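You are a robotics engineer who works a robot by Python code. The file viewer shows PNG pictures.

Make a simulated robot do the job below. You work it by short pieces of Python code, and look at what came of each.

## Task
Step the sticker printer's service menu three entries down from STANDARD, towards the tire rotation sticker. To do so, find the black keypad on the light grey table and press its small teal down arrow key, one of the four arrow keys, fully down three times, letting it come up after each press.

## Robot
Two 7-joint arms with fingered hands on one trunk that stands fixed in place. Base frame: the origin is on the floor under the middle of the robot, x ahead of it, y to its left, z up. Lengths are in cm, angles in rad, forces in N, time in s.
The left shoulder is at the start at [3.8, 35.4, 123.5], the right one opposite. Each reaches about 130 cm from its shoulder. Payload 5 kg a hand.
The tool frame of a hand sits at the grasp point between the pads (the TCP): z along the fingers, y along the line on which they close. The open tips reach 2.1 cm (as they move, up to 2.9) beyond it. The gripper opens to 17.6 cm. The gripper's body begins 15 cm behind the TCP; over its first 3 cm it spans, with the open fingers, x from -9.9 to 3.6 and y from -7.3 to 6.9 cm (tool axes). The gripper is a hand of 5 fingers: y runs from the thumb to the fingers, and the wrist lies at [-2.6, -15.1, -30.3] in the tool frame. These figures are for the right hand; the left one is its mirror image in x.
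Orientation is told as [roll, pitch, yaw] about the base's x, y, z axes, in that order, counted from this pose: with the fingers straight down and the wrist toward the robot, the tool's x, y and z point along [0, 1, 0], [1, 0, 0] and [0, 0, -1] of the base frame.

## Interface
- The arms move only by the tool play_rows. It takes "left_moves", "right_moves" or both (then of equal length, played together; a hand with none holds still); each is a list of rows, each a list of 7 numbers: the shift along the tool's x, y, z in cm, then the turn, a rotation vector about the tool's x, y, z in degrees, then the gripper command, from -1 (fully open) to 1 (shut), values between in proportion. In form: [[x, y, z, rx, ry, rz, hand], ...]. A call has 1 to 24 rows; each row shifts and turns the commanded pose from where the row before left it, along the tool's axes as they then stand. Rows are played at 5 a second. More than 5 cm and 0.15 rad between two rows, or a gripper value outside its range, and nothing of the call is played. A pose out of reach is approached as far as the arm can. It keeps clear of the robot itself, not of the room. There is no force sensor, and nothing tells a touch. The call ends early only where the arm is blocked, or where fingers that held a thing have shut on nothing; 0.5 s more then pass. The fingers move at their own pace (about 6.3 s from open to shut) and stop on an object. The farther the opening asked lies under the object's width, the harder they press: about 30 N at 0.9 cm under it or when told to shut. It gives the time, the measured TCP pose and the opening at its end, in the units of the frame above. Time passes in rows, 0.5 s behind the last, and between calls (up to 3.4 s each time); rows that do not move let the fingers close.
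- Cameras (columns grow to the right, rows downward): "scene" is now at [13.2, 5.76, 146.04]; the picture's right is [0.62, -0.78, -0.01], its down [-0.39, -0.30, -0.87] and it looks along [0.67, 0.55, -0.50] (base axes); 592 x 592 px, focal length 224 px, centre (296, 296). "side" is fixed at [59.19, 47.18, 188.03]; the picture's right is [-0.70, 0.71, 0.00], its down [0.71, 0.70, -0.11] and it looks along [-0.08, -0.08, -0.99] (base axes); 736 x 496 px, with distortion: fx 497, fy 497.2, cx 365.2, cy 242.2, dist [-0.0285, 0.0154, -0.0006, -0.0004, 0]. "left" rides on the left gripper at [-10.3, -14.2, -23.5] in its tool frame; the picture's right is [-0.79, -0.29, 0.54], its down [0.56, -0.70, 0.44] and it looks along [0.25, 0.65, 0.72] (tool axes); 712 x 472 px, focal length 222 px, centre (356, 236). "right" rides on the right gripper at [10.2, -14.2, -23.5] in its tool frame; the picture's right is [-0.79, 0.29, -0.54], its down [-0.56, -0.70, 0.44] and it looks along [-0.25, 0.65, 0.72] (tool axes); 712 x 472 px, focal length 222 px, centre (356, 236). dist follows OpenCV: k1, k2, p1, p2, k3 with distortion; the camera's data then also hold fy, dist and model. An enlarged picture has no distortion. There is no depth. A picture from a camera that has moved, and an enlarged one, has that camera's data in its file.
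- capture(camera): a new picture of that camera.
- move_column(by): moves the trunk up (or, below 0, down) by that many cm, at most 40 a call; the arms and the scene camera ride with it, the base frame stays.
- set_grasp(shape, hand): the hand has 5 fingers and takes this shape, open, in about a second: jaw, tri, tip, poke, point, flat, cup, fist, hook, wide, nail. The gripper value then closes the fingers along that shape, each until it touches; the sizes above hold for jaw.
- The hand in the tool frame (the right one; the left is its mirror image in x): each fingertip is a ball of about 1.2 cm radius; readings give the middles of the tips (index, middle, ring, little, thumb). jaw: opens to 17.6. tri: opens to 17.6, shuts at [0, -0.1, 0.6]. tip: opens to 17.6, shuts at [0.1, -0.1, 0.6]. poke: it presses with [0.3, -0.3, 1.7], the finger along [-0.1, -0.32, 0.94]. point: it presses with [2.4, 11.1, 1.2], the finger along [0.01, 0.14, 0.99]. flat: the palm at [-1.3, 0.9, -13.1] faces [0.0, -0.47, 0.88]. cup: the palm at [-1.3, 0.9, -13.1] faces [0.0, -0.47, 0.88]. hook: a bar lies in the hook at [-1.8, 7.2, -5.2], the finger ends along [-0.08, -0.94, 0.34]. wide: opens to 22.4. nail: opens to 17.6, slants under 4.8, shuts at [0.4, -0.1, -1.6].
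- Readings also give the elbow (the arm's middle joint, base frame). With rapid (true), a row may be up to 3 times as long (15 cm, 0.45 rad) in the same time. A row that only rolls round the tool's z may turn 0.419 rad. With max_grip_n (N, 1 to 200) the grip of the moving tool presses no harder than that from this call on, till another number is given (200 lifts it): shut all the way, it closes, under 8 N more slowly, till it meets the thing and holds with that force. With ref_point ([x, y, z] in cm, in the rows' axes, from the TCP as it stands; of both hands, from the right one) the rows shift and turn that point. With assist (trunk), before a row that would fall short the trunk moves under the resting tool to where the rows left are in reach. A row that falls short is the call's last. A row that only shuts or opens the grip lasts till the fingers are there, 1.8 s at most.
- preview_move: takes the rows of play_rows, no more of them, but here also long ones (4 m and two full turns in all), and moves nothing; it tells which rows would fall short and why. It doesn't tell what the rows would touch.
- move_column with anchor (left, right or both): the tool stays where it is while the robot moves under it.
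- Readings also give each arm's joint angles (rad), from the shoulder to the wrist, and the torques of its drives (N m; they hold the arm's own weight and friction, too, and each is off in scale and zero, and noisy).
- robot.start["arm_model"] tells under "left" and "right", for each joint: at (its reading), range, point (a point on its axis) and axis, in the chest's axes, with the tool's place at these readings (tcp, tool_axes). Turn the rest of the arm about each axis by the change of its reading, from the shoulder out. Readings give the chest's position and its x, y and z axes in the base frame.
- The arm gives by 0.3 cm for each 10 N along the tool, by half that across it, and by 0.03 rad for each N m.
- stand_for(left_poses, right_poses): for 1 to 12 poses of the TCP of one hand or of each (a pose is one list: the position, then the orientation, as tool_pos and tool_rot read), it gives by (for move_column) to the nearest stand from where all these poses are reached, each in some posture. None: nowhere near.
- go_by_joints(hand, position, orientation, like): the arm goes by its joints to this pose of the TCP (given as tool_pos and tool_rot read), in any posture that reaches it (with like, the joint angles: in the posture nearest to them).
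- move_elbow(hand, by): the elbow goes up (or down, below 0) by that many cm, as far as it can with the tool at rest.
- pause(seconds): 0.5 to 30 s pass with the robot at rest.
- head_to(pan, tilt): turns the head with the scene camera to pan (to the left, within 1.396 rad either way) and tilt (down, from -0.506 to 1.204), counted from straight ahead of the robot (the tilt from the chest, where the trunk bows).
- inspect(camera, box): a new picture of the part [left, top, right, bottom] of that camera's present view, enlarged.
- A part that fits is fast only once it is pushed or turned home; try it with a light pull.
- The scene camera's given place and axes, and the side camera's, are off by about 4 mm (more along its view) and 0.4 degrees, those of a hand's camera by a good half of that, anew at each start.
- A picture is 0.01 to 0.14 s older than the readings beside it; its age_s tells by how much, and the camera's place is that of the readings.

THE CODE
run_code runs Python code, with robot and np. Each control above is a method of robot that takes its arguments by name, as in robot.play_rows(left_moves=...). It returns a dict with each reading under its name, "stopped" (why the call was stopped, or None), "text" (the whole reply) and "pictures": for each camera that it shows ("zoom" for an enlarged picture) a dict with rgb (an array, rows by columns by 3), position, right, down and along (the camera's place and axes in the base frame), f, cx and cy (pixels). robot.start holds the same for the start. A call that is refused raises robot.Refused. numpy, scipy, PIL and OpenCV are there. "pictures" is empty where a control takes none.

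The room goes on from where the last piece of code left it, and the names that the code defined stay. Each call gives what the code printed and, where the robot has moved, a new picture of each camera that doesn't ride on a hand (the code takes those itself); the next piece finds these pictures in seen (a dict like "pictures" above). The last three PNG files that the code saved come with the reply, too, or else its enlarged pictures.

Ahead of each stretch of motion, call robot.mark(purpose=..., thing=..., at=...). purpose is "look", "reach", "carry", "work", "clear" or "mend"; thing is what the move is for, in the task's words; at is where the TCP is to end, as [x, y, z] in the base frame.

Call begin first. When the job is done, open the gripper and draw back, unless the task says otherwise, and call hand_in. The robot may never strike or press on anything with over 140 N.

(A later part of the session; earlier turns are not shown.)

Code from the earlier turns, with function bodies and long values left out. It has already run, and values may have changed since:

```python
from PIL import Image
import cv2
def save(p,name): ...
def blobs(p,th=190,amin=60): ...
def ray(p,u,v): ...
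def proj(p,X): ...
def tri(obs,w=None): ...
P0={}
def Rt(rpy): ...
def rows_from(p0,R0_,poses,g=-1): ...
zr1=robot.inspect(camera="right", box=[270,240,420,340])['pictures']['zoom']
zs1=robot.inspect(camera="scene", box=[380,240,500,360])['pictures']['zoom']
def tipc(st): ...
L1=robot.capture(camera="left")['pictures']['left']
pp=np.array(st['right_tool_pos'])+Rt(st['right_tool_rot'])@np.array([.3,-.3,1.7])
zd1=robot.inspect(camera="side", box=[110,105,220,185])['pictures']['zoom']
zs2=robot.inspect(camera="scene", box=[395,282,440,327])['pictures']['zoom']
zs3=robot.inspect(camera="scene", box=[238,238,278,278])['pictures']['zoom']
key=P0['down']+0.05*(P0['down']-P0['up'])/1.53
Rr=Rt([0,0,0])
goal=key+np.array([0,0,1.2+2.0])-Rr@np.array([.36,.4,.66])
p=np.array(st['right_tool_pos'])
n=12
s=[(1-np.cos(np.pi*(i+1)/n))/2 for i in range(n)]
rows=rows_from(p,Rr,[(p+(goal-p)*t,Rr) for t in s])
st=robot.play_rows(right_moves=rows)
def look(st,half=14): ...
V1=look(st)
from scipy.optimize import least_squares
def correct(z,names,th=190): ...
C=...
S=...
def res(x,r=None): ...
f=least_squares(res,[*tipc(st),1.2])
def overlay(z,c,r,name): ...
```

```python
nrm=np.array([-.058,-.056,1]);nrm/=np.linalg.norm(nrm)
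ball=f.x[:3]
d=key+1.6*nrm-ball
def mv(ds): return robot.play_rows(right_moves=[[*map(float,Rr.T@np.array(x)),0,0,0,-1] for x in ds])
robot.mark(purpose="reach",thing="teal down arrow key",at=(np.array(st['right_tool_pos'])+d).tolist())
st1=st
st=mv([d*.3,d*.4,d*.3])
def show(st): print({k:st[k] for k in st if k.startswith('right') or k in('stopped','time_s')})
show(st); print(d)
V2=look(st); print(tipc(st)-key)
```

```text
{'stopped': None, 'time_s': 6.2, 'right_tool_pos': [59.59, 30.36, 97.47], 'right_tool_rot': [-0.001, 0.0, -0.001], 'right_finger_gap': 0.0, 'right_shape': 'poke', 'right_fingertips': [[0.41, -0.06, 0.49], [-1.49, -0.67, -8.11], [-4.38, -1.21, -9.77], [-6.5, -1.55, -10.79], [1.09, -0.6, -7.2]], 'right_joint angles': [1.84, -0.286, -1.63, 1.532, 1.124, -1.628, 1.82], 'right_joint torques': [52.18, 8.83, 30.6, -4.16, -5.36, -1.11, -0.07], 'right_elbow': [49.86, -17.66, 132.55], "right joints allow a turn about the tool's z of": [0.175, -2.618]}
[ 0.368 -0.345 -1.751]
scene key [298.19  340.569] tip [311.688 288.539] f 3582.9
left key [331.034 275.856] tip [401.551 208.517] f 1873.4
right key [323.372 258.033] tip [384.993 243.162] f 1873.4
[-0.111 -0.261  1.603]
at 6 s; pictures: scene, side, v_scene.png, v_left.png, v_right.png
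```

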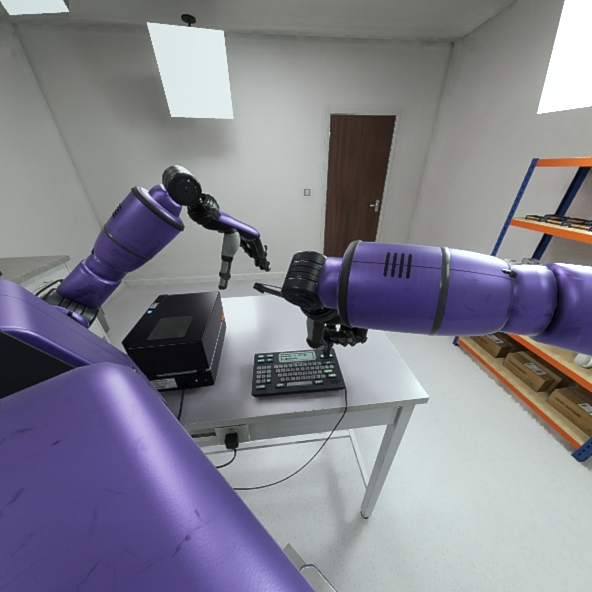

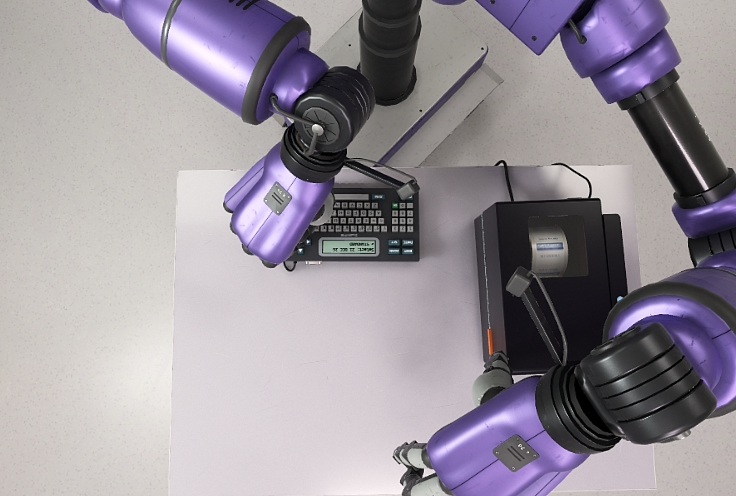

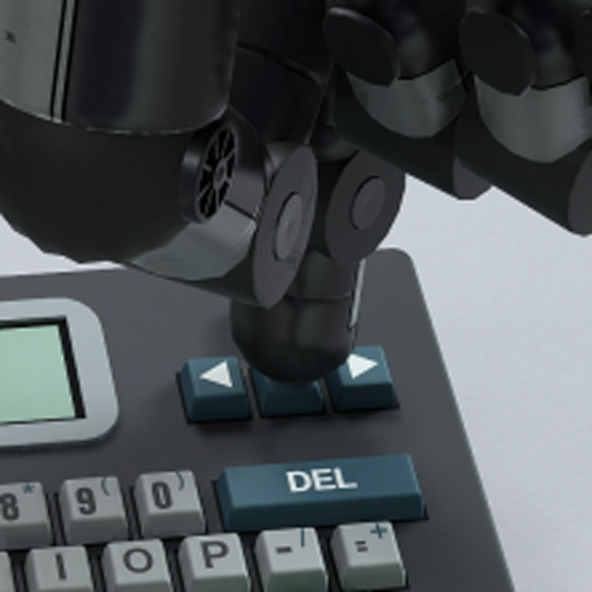

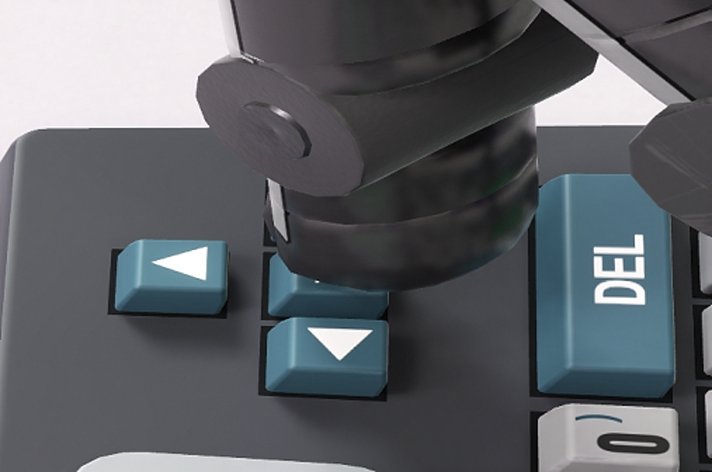

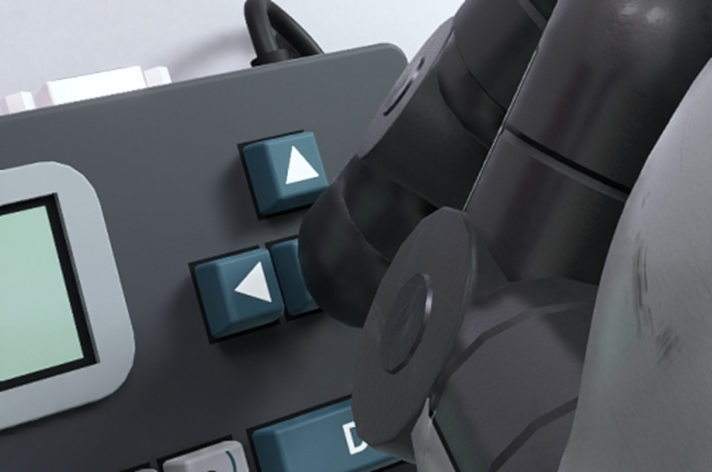

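```python
C1=C
C={'scene':correct(V2['scene'],['left','right'],170),'left':correct(V2['left'],['left','up']),'right':correct(V2['right'],['left','up'])}
S={'scene':[(231,320),(234,343),(246,363),(265,377),(293,383),(320,379),(340,367),(352,350)],
'left':[(272,250),(287,270),(315,283),(350,290),(390,291),(430,285),(470,269),(505,248),(528,225),(537,200)],
'right':[(303,219),(299,239),(300,264),(307,289),(320,309),(340,323),(357,327)]}
f=least_squares(res,[*tipc(st),1.2]); print(f.x,np.round(f.fun,2), f.x[:3]-tipc(st), f.x[:3]-key)
# key height: base corner of the up key / left key
print(tri([(C['left'],108,315),(C['right'],238,144)]),P0['up'])
print(tri([(C['left'],259,394),(C['right'],189,263),(C['scene'],177,373)]),P0['left'])
```

```text
[[-10.2, 29.1], [-7.7, 28.7]]
[[9.0, -9.6], [8.6, -8.7]]
[[2.7, 5.8], [3.5, 5.0]]
[59.512 30.931 96.852  1.221] [ 0.01  0.04  0.04  0.02 -0.02 -0.02  0.    0.    0.01  0.03  0.01 -0.02 -0.03 -0.03 -0.05 -0.03  0.    0.01 -0.02 -0.03 -0.03  0.    0.04  0.05  0.02] [-0.019  0.161 -0.128] [-0.13  -0.1    1.476]
(array([60.845, 33.114, 94.993]), [array([-0.013,  0.011, -0.011]), array([ 0.013, -0.011,  0.011])]) [60.773 32.132 95.508]
(array([58.666, 32.983, 94.862]), [array([ 0.008, -0.006,  0.006]), array([-0.004,  0.005, -0.003]), array([-0.004,  0.002, -0.003])]) [58.676 32.011 95.386]
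at 6 s; pictures: none, as the robot has not moved
```

```python
def disp():
    z=robot.inspect(camera="side",box=[310,225,390,270])['pictures']['zoom']; return z
def sheet(st,name):
    ims=[];out={}
    for cam,box in (('scene',[312,342,340,370]),('left',[612,168,684,216]),('right',[318,277,378,317])):
        z=robot.inspect(camera=cam,box=box)['pictures']['zoom']; out[cam]=z
        ims.append((255*(z['rgb']/255.)**.7).astype(np.uint8))
    out['disp']=disp(); ims.append(out['disp']['rgb'])
    W=np.zeros((592+499,1450,3),np.uint8)
    for im,(y,x) in zip(ims,[(0,0),(0,712),(592,0),(592,712)]): W[y:y+im.shape[0],x:x+im.shape[1]]=im
    Image.fromarray(W).save(name); return out
st_up=st
A0=sheet(st,'before.png')
robot.mark(purpose="work",thing="teal down arrow key",at=(np.array(st['right_tool_pos'])-.7*nrm).tolist())
st=mv([-.3*nrm,-.25*nrm,-.15*nrm]); show(st)
A1=sheet(st,'press1.png')
```

```text
{'stopped': None, 'time_s': 7.2, 'right_tool_pos': [59.78, 30.42, 97.17], 'right_tool_rot': [0.001, -0.001, -0.003], 'right_finger_gap': 0.0, 'right_shape': 'poke', 'right_fingertips': [[0.41, -0.2, 0.45], [-1.49, -0.67, -8.11], [-4.38, -1.21, -9.77], [-6.5, -1.55, -10.79], [1.09, -0.6, -7.2]], 'right_joint angles': [1.834, -0.288, -1.634, 1.532, 1.115, -1.627, 1.824], 'right_joint torques': [47.61, 7.93, 27.04, -2.9, -4.01, -0.23, -0.21], 'right_elbow': [49.9, -17.88, 132.11], "right joints allow a turn about the tool's z of": [0.175, -2.618]}
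at 7 s; pictures: scene, side, before.png, press1.png
```

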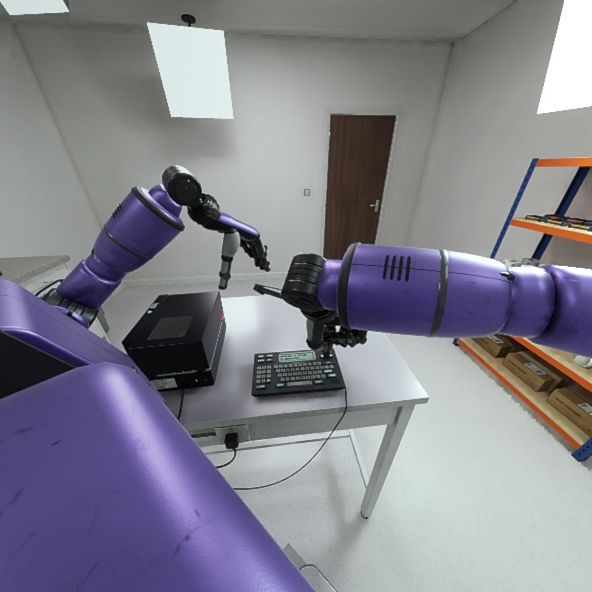

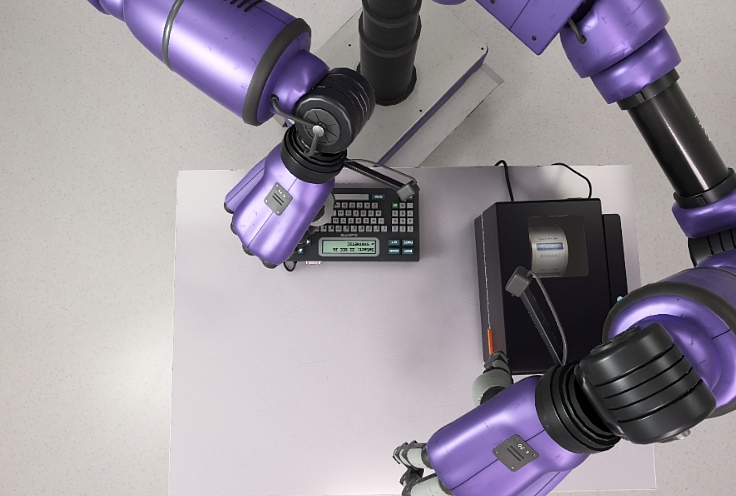

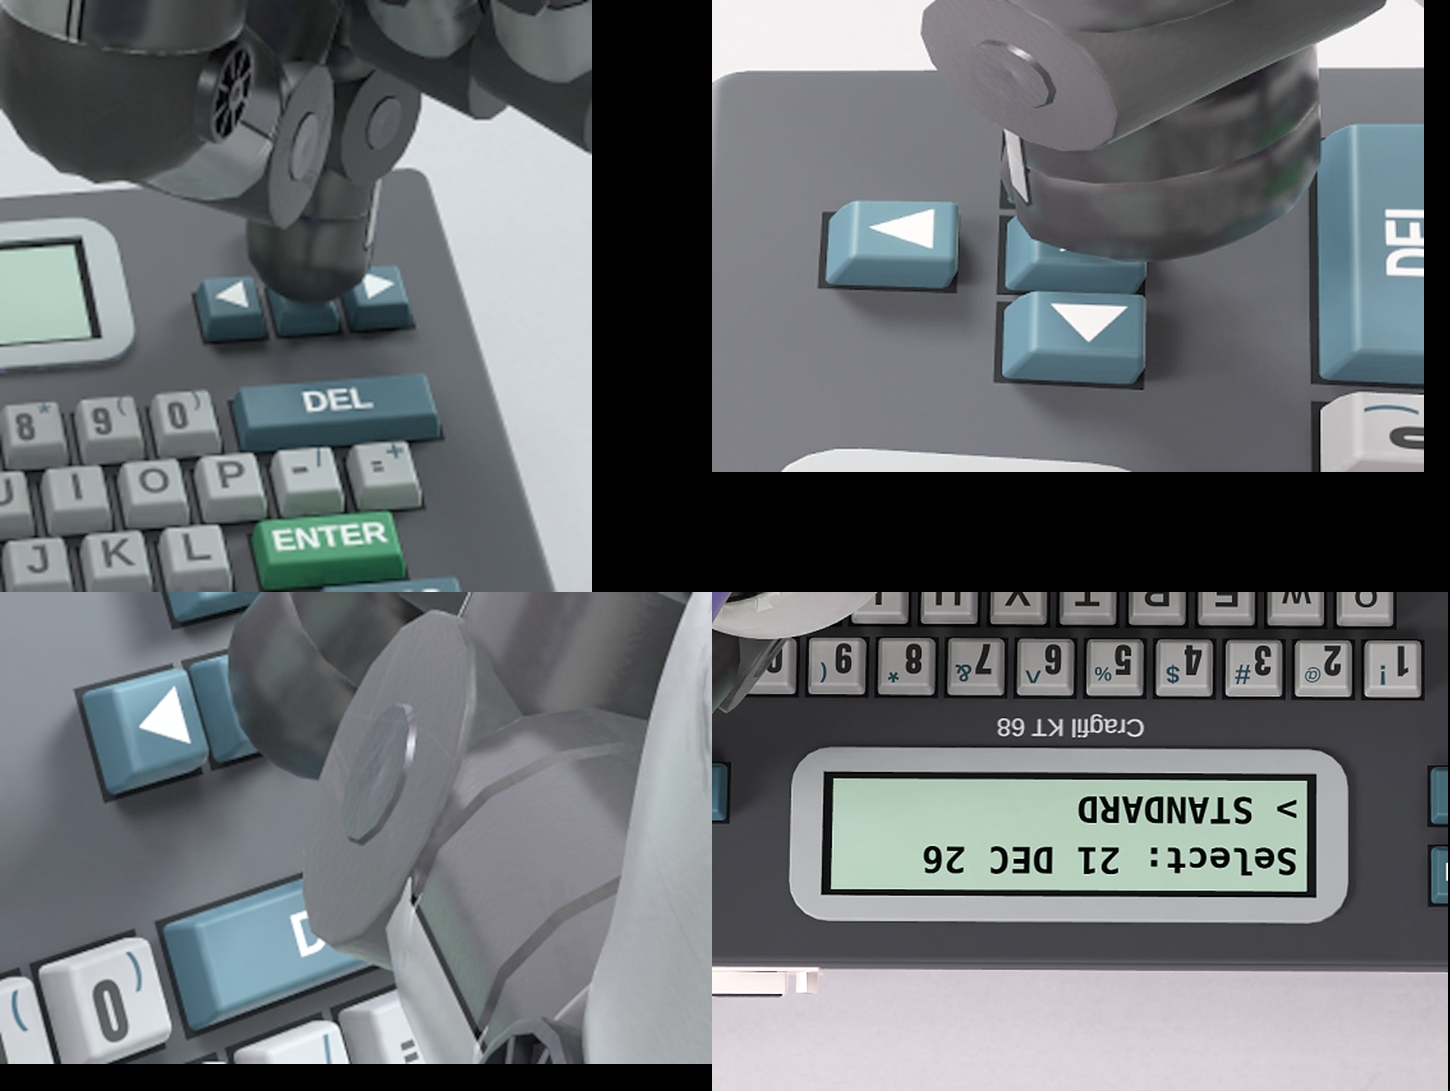

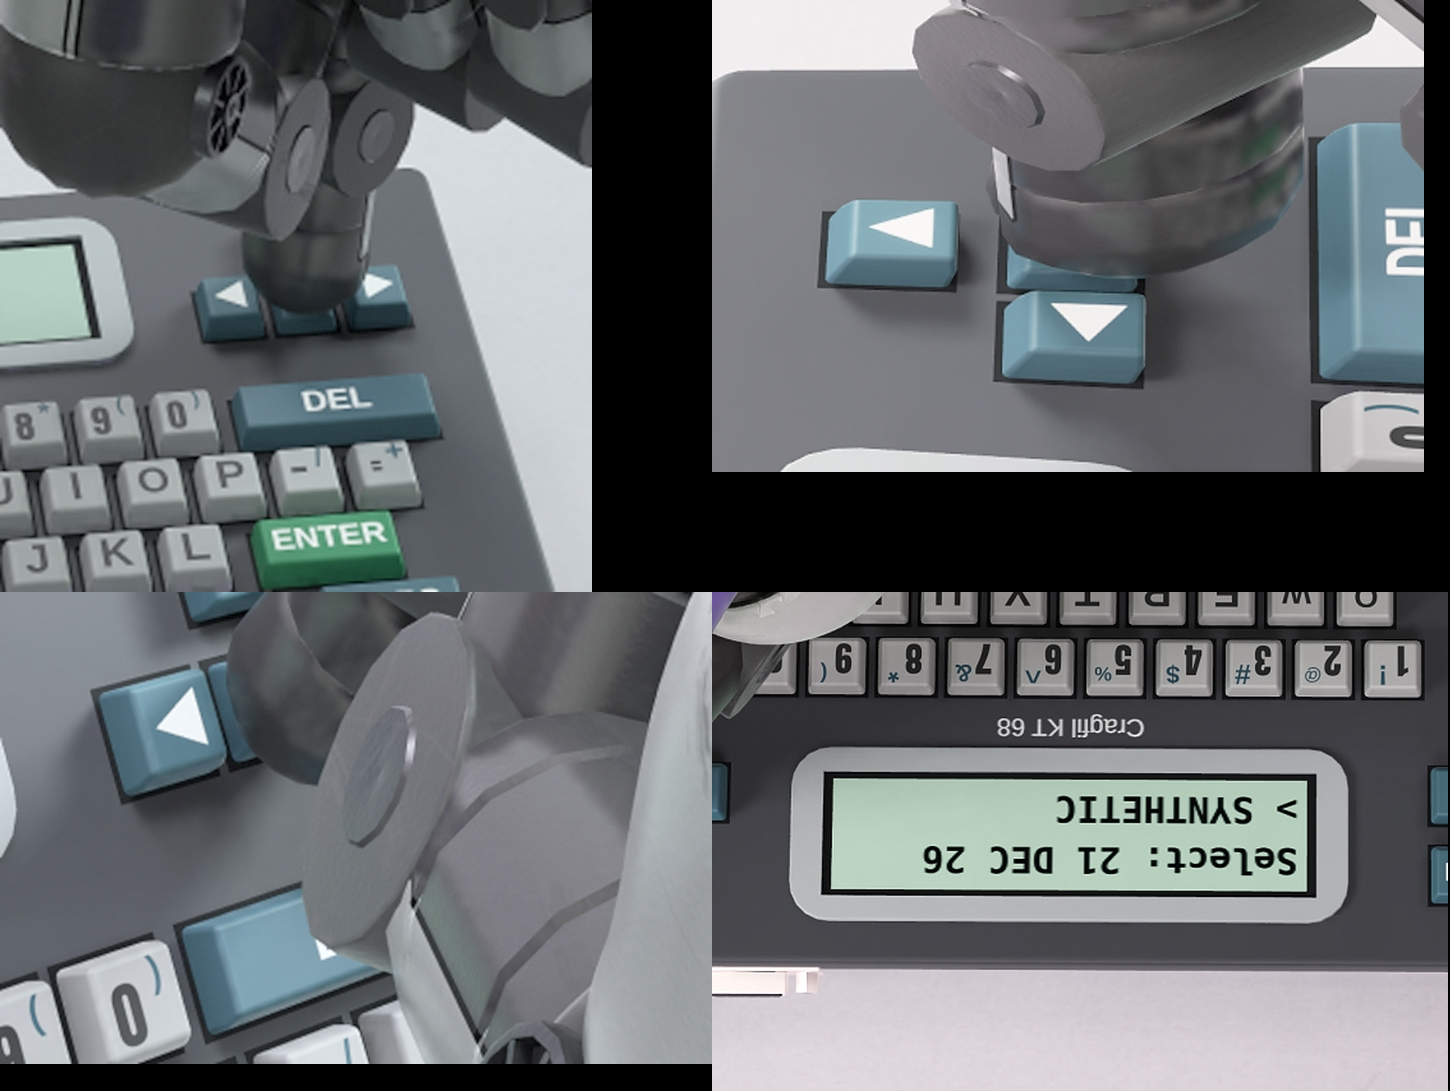

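```python
low=np.array(st_up['right_tool_pos'])-.7*nrm
robot.mark(purpose="work",thing="teal down arrow key",at=(low+1.3*nrm).tolist())
st=mv([.3*nrm,.6*nrm,.4*nrm]); show(st)
U1=sheet(st,'up1.png')
e=tipc(st)-tipc(st_up); lat=e-(e@nrm)*nrm; print(e,lat)
if np.linalg.norm(lat)<0.17:
    robot.mark(purpose="work",thing="teal down arrow key",at=low.tolist())
    st=mv([-.45*nrm,-.4*nrm,-.3*nrm,-.15*nrm]); show(st)
    A2=sheet(st,'press2.png')
```

```text
{'stopped': None, 'time_s': 8.2, 'right_tool_pos': [59.37, 30.39, 97.95], 'right_tool_rot': [-0.001, 0.0, -0.001], 'right_finger_gap': 0.0, 'right_shape': 'poke', 'right_fingertips': [[0.37, 0.25, 0.65], [-1.49, -0.67, -8.11], [-4.38, -1.21, -9.77], [-6.5, -1.55, -10.79], [1.03, -0.49, -7.21]], 'right_joint angles': [1.841, -0.286, -1.62, 1.534, 1.126, -1.637, 1.815], 'right_joint torques': [52.29, 8.91, 30.05, -4.57, -5.15, -1.03, -0.02], 'right_elbow': [49.67, -17.72, 132.84], "right joints allow a turn about the tool's z of": [0.175, -2.618]}
[ 0.09 -0.01  0.32] [0.108 0.007 0.007]
{'stopped': None, 'time_s': 9.5, 'right_tool_pos': [59.73, 30.48, 97.16], 'right_tool_rot': [0.002, -0.002, -0.001], 'right_finger_gap': 0.0, 'right_shape': 'poke', 'right_fingertips': [[0.43, -0.06, 0.53], [-1.49, -0.67, -8.11], [-4.38, -1.21, -9.77], [-6.5, -1.55, -10.79], [1.11, -0.6, -7.19]], 'right_joint angles': [1.829, -0.288, -1.63, 1.531, 1.11, -1.63, 1.822], 'right_joint torques': [47.48, 7.26, 27.64, -2.24, -3.39, -0.81, -0.37], 'right_elbow': [49.79, -17.73, 132.01], "right joints allow a turn about the tool's z of": [0.175, -2.618]}
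at 9 s; pictures: scene, side, up1.png, press2.png
```

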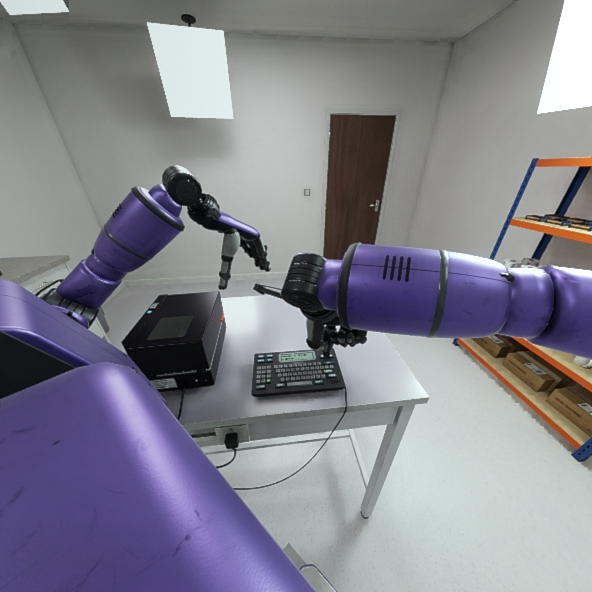

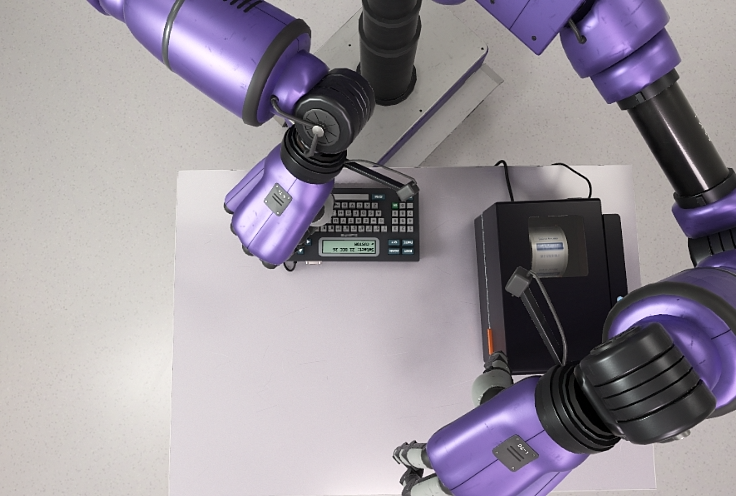

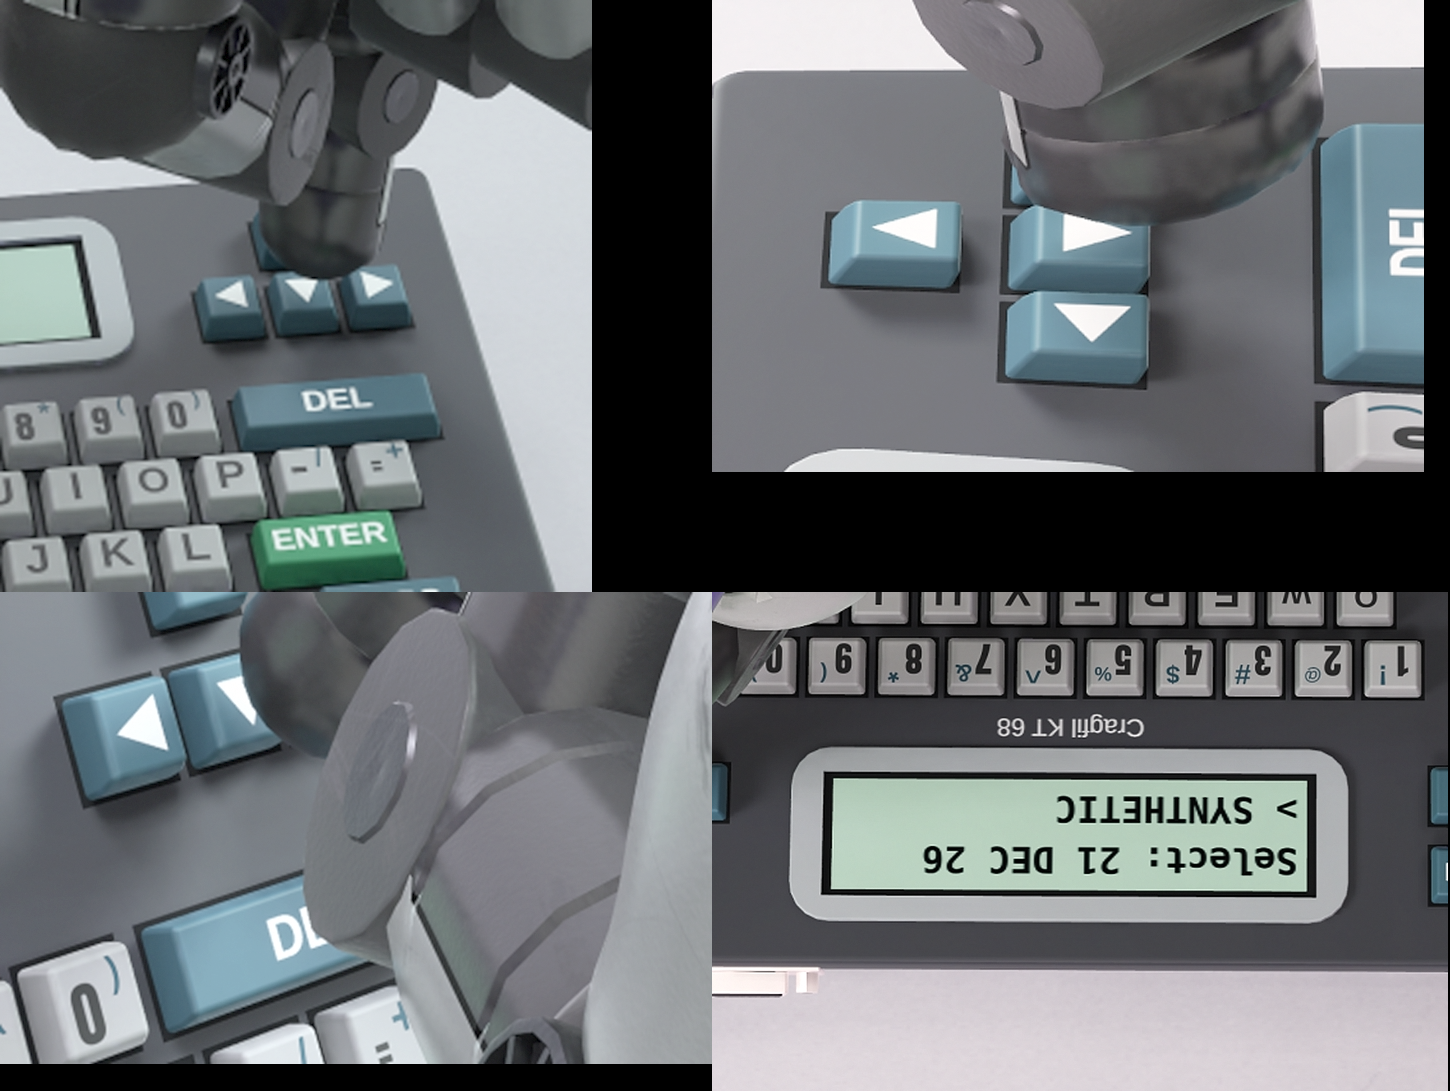

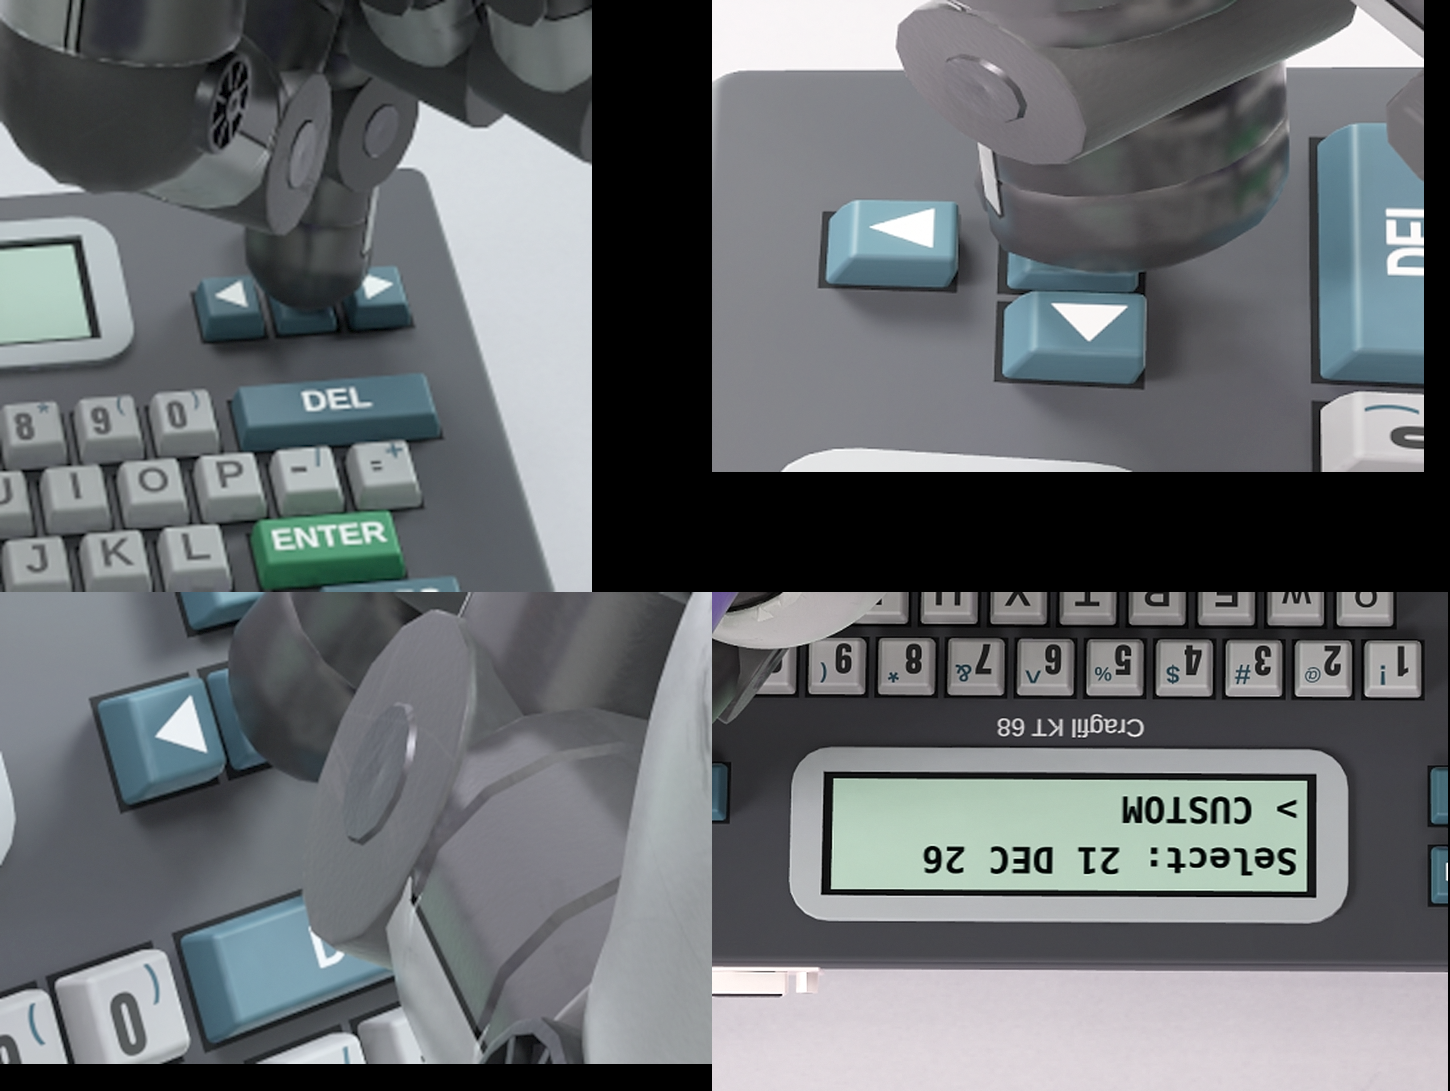

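```python
robot.mark(purpose="work",thing="teal down arrow key",at=(low+1.3*nrm).tolist())
st=mv([.3*nrm,.6*nrm,.4*nrm]); show(st)
U2=sheet(st,'up2.png')
e=tipc(st)-tipc(st_up); lat=e-(e@nrm)*nrm; print(e,lat)
if np.linalg.norm(lat)<0.2:
    robot.mark(purpose="work",thing="teal down arrow key",at=low.tolist())
    st=mv([-.45*nrm,-.4*nrm,-.3*nrm,-.15*nrm]); show(st)
    A3=sheet(st,'press3.png')
```

```text
{'stopped': None, 'time_s': 10.6, 'right_tool_pos': [59.49, 30.43, 98.08], 'right_tool_rot': [-0.001, 0.001, 0.0], 'right_finger_gap': 0.0, 'right_shape': 'poke', 'right_fingertips': [[0.45, 0.09, 0.59], [-1.49, -0.67, -8.11], [-4.38, -1.21, -9.77], [-6.45, -1.4, -10.78], [1.1, -0.48, -7.19]], 'right_joint angles': [1.85, -0.286, -1.623, 1.534, 1.131, -1.632, 1.819], 'right_joint torques': [51.15, 10.25, 30.55, -4.76, -5.08, -1.03, -0.24], 'right_elbow': [49.74, -17.75, 132.9], "right joints allow a turn about the tool's z of": [0.175, -2.618]}
[0.049 0.11  0.51 ] [0.078 0.138 0.012]
{'stopped': None, 'time_s': 11.8, 'right_tool_pos': [59.71, 30.4, 97.2], 'right_tool_rot': [0.003, -0.002, -0.002], 'right_finger_gap': 0.0, 'right_shape': 'poke', 'right_fingertips': [[0.42, -0.13, 0.55], [-1.49, -0.67, -8.11], [-4.38, -1.21, -9.77], [-6.45, -1.4, -10.78], [1.05, -0.63, -7.26]], 'right_joint angles': [1.836, -0.288, -1.634, 1.532, 1.117, -1.627, 1.824], 'right_joint torques': [47.75, 7.36, 27.01, -3.02, -3.38, -0.38, -0.34], 'right_elbow': [49.53, -17.75, 132.39], "right joints allow a turn about the tool's z of": [0.175, -2.618]}
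at 12 s; pictures: scene, side, up2.png, press3.png
```

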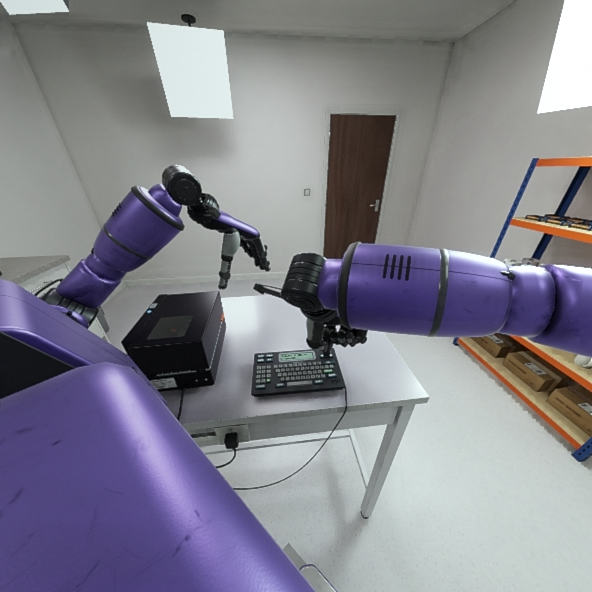

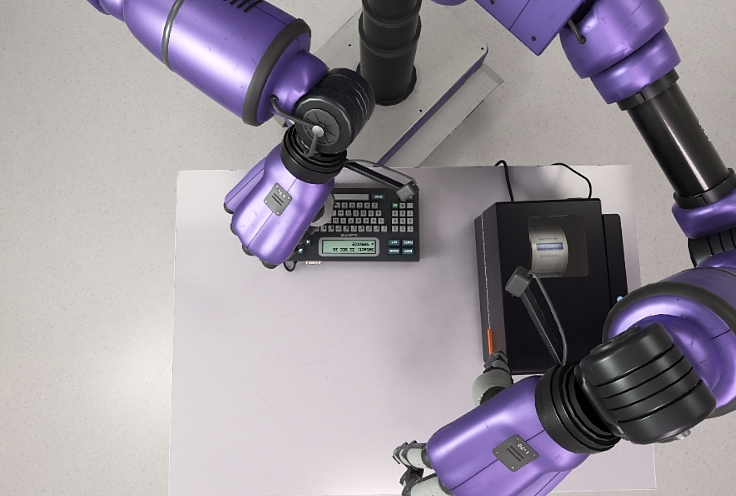

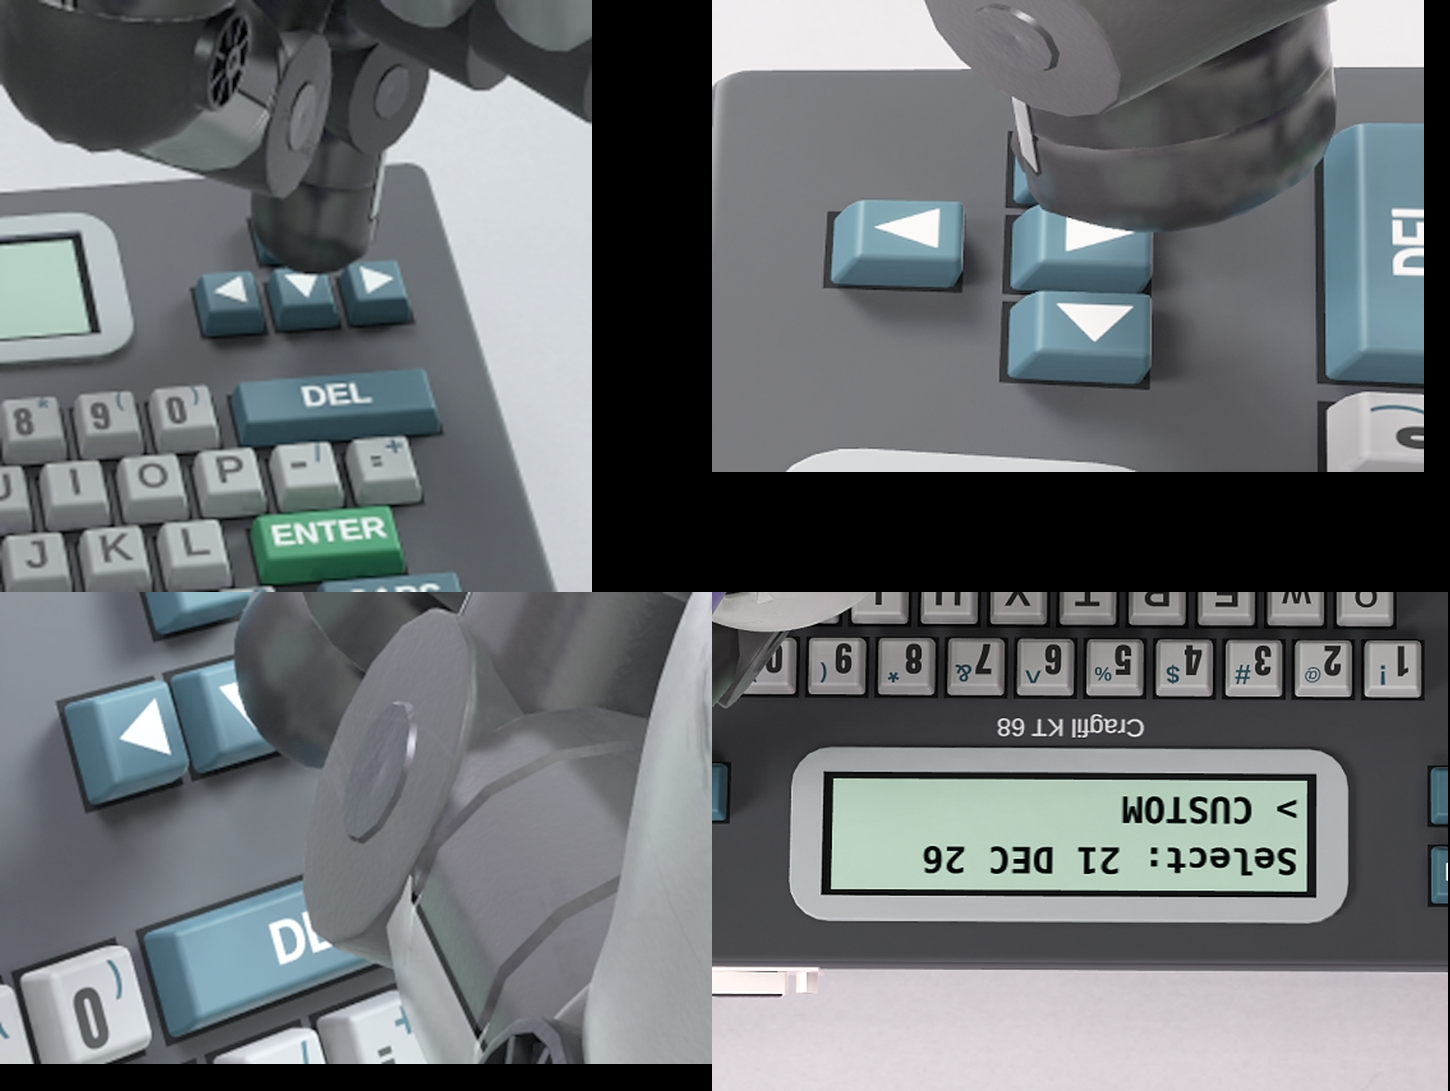

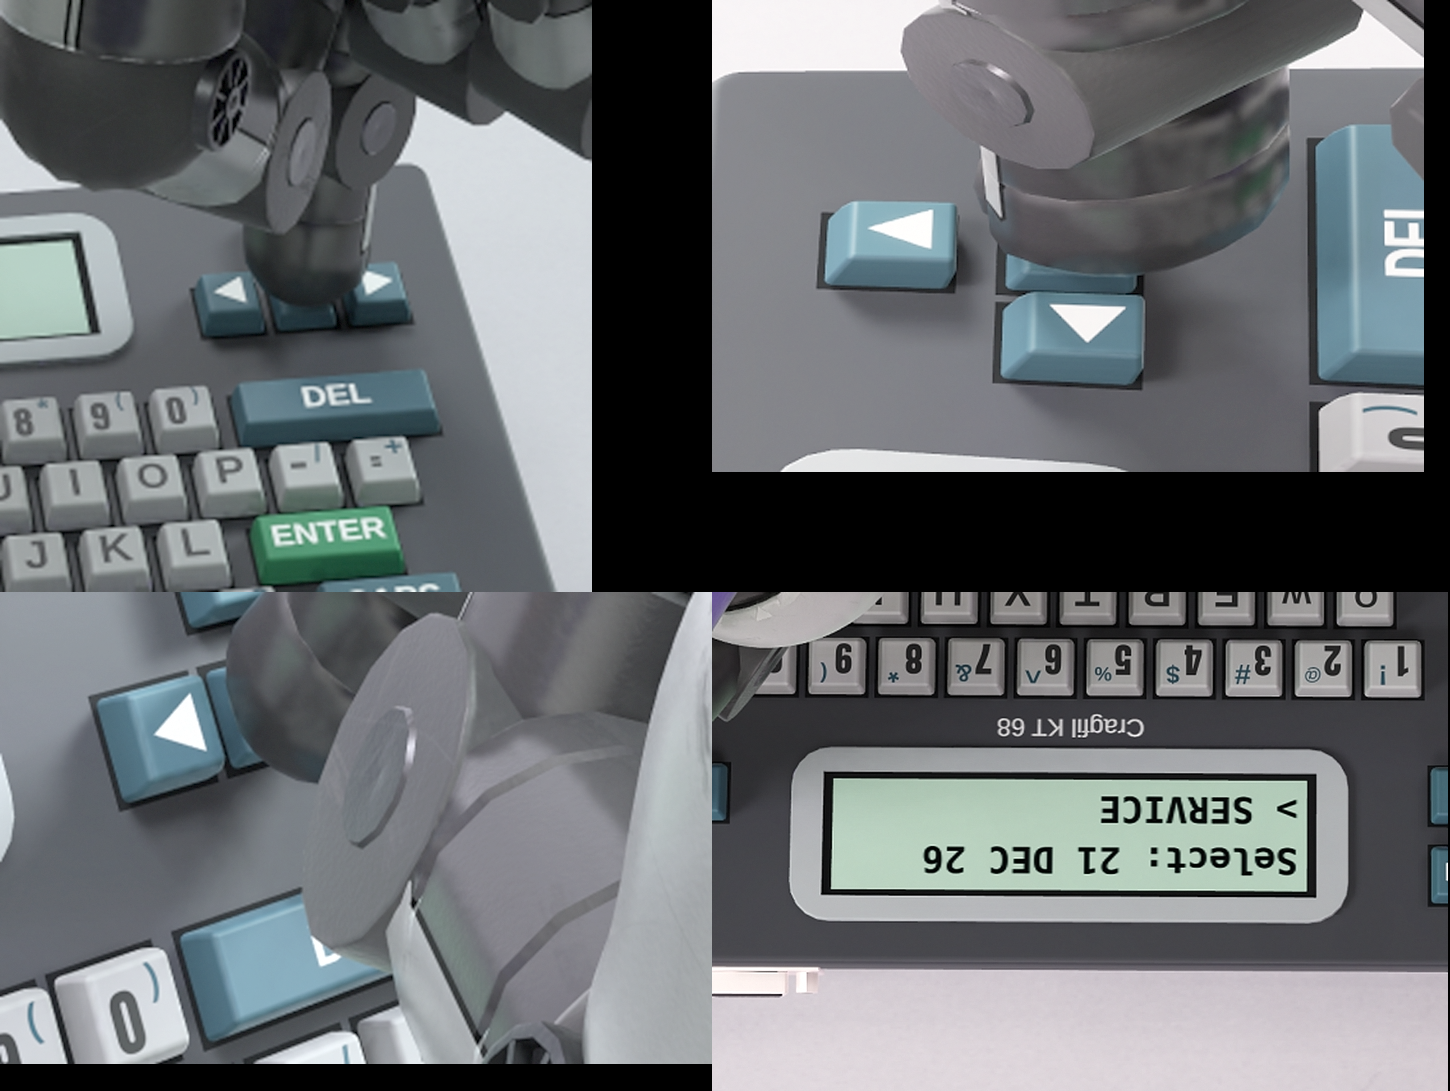

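```python
ds=[.4*nrm,1.0*nrm,2*nrm,[0,-.6,3],[0,-1.4,3.2],[0,-1.8,2.8],[0,-1.4,1.8],[0,-.6,.7]]
print(robot.preview_move(right_moves=[[*map(float,Rr.T@np.array(x)),0,0,0,-1] for x in ds])['text'])
robot.mark(purpose="clear",thing="black keypad",at=(low+np.sum(ds,axis=0)).tolist())
st=mv(ds); show(st)
if st['right_tool_pos'][2]>108:
    st=robot.set_grasp(shape="jaw",hand="right"); show(st)
e1=robot.inspect(camera="scene", box=[245,335,355,405])
e2=robot.inspect(camera="side", box=[275,175,430,275])
```

```text
every row is in reach
right fingertips at the last pose, as now bent (base frame): [[59.3, 24.8, 111.2], [58.7, 22.9, 119.9], [58.2, 20.0, 121.4], [57.9, 17.9, 122.5], [58.8, 25.5, 118.9]]
{'stopped': None, 'time_s': 13.9, 'right_tool_pos': [59.39, 24.68, 111.71], 'right_tool_rot': [0.002, 0.0, 0.0], 'right_finger_gap': 0.0, 'right_shape': 'poke', 'right_fingertips': [[0.38, 0.03, 0.56], [-1.49, -0.67, -8.11], [-4.38, -1.21, -9.77], [-6.45, -1.4, -10.78], [1.1, -0.44, -7.25]], 'right_joint angles': [2.061, -0.157, -1.534, 1.62, 1.333, -1.653, 1.763], 'right_joint torques': [51.12, 17.06, 28.98, -9.72, -5.09, -0.58, -0.12], 'right_elbow': [48.37, -23.64, 143.55], "right joints allow a turn about the tool's z of": [0.524, -2.793]}
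{'stopped': None, 'time_s': 14.8, 'right_tool_pos': [59.45, 24.58, 111.71], 'right_tool_rot': [0.002, -0.002, 0.002], 'right_finger_gap': 16.6, 'right_shape': 'jaw', 'right_fingertips': [[0.98, 9.53, 0.68], [-1.85, 9.23, 0.8], [-4.84, 9.36, 0.18], [-7.45, 8.45, -2.59], [0.08, -9.65, 0.49]], 'right_joint angles': [2.061, -0.157, -1.534, 1.621, 1.332, -1.653, 1.763], 'right_joint torques': [52.19, 16.52, 29.22, -10.16, -5.52, -0.86, -0.16], 'right_elbow': [48.34, -24.11, 143.18]}
at 15 s; pictures: scene, side, 076_zoom.png, 077_zoom.png
```

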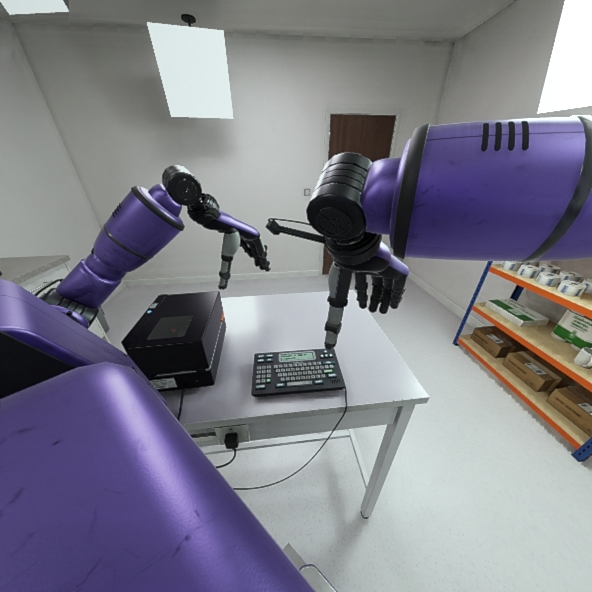

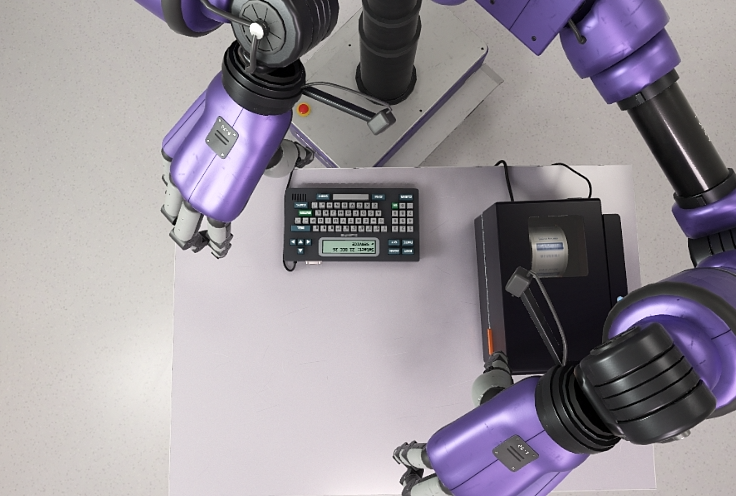

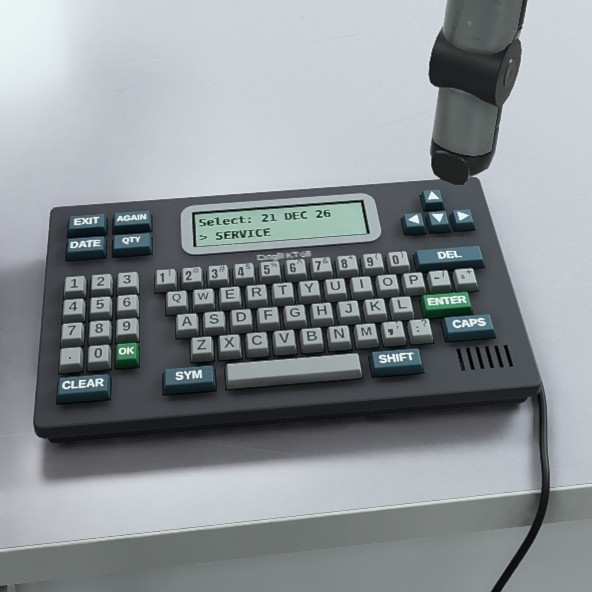

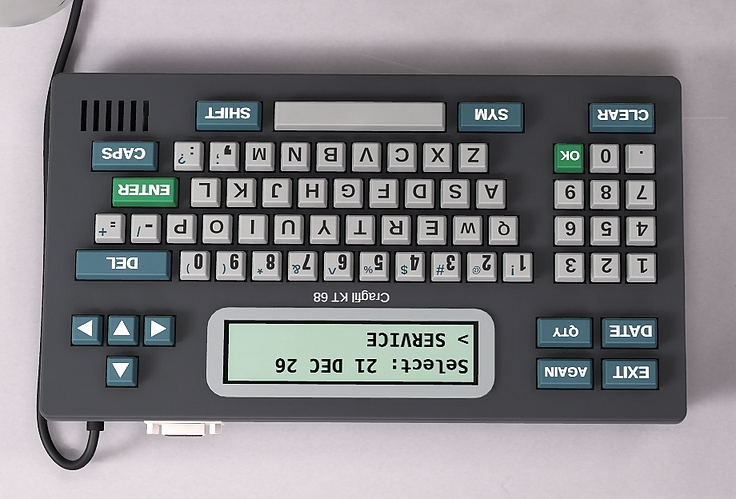

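Request:
hand_in()

```text
Handed in.
```

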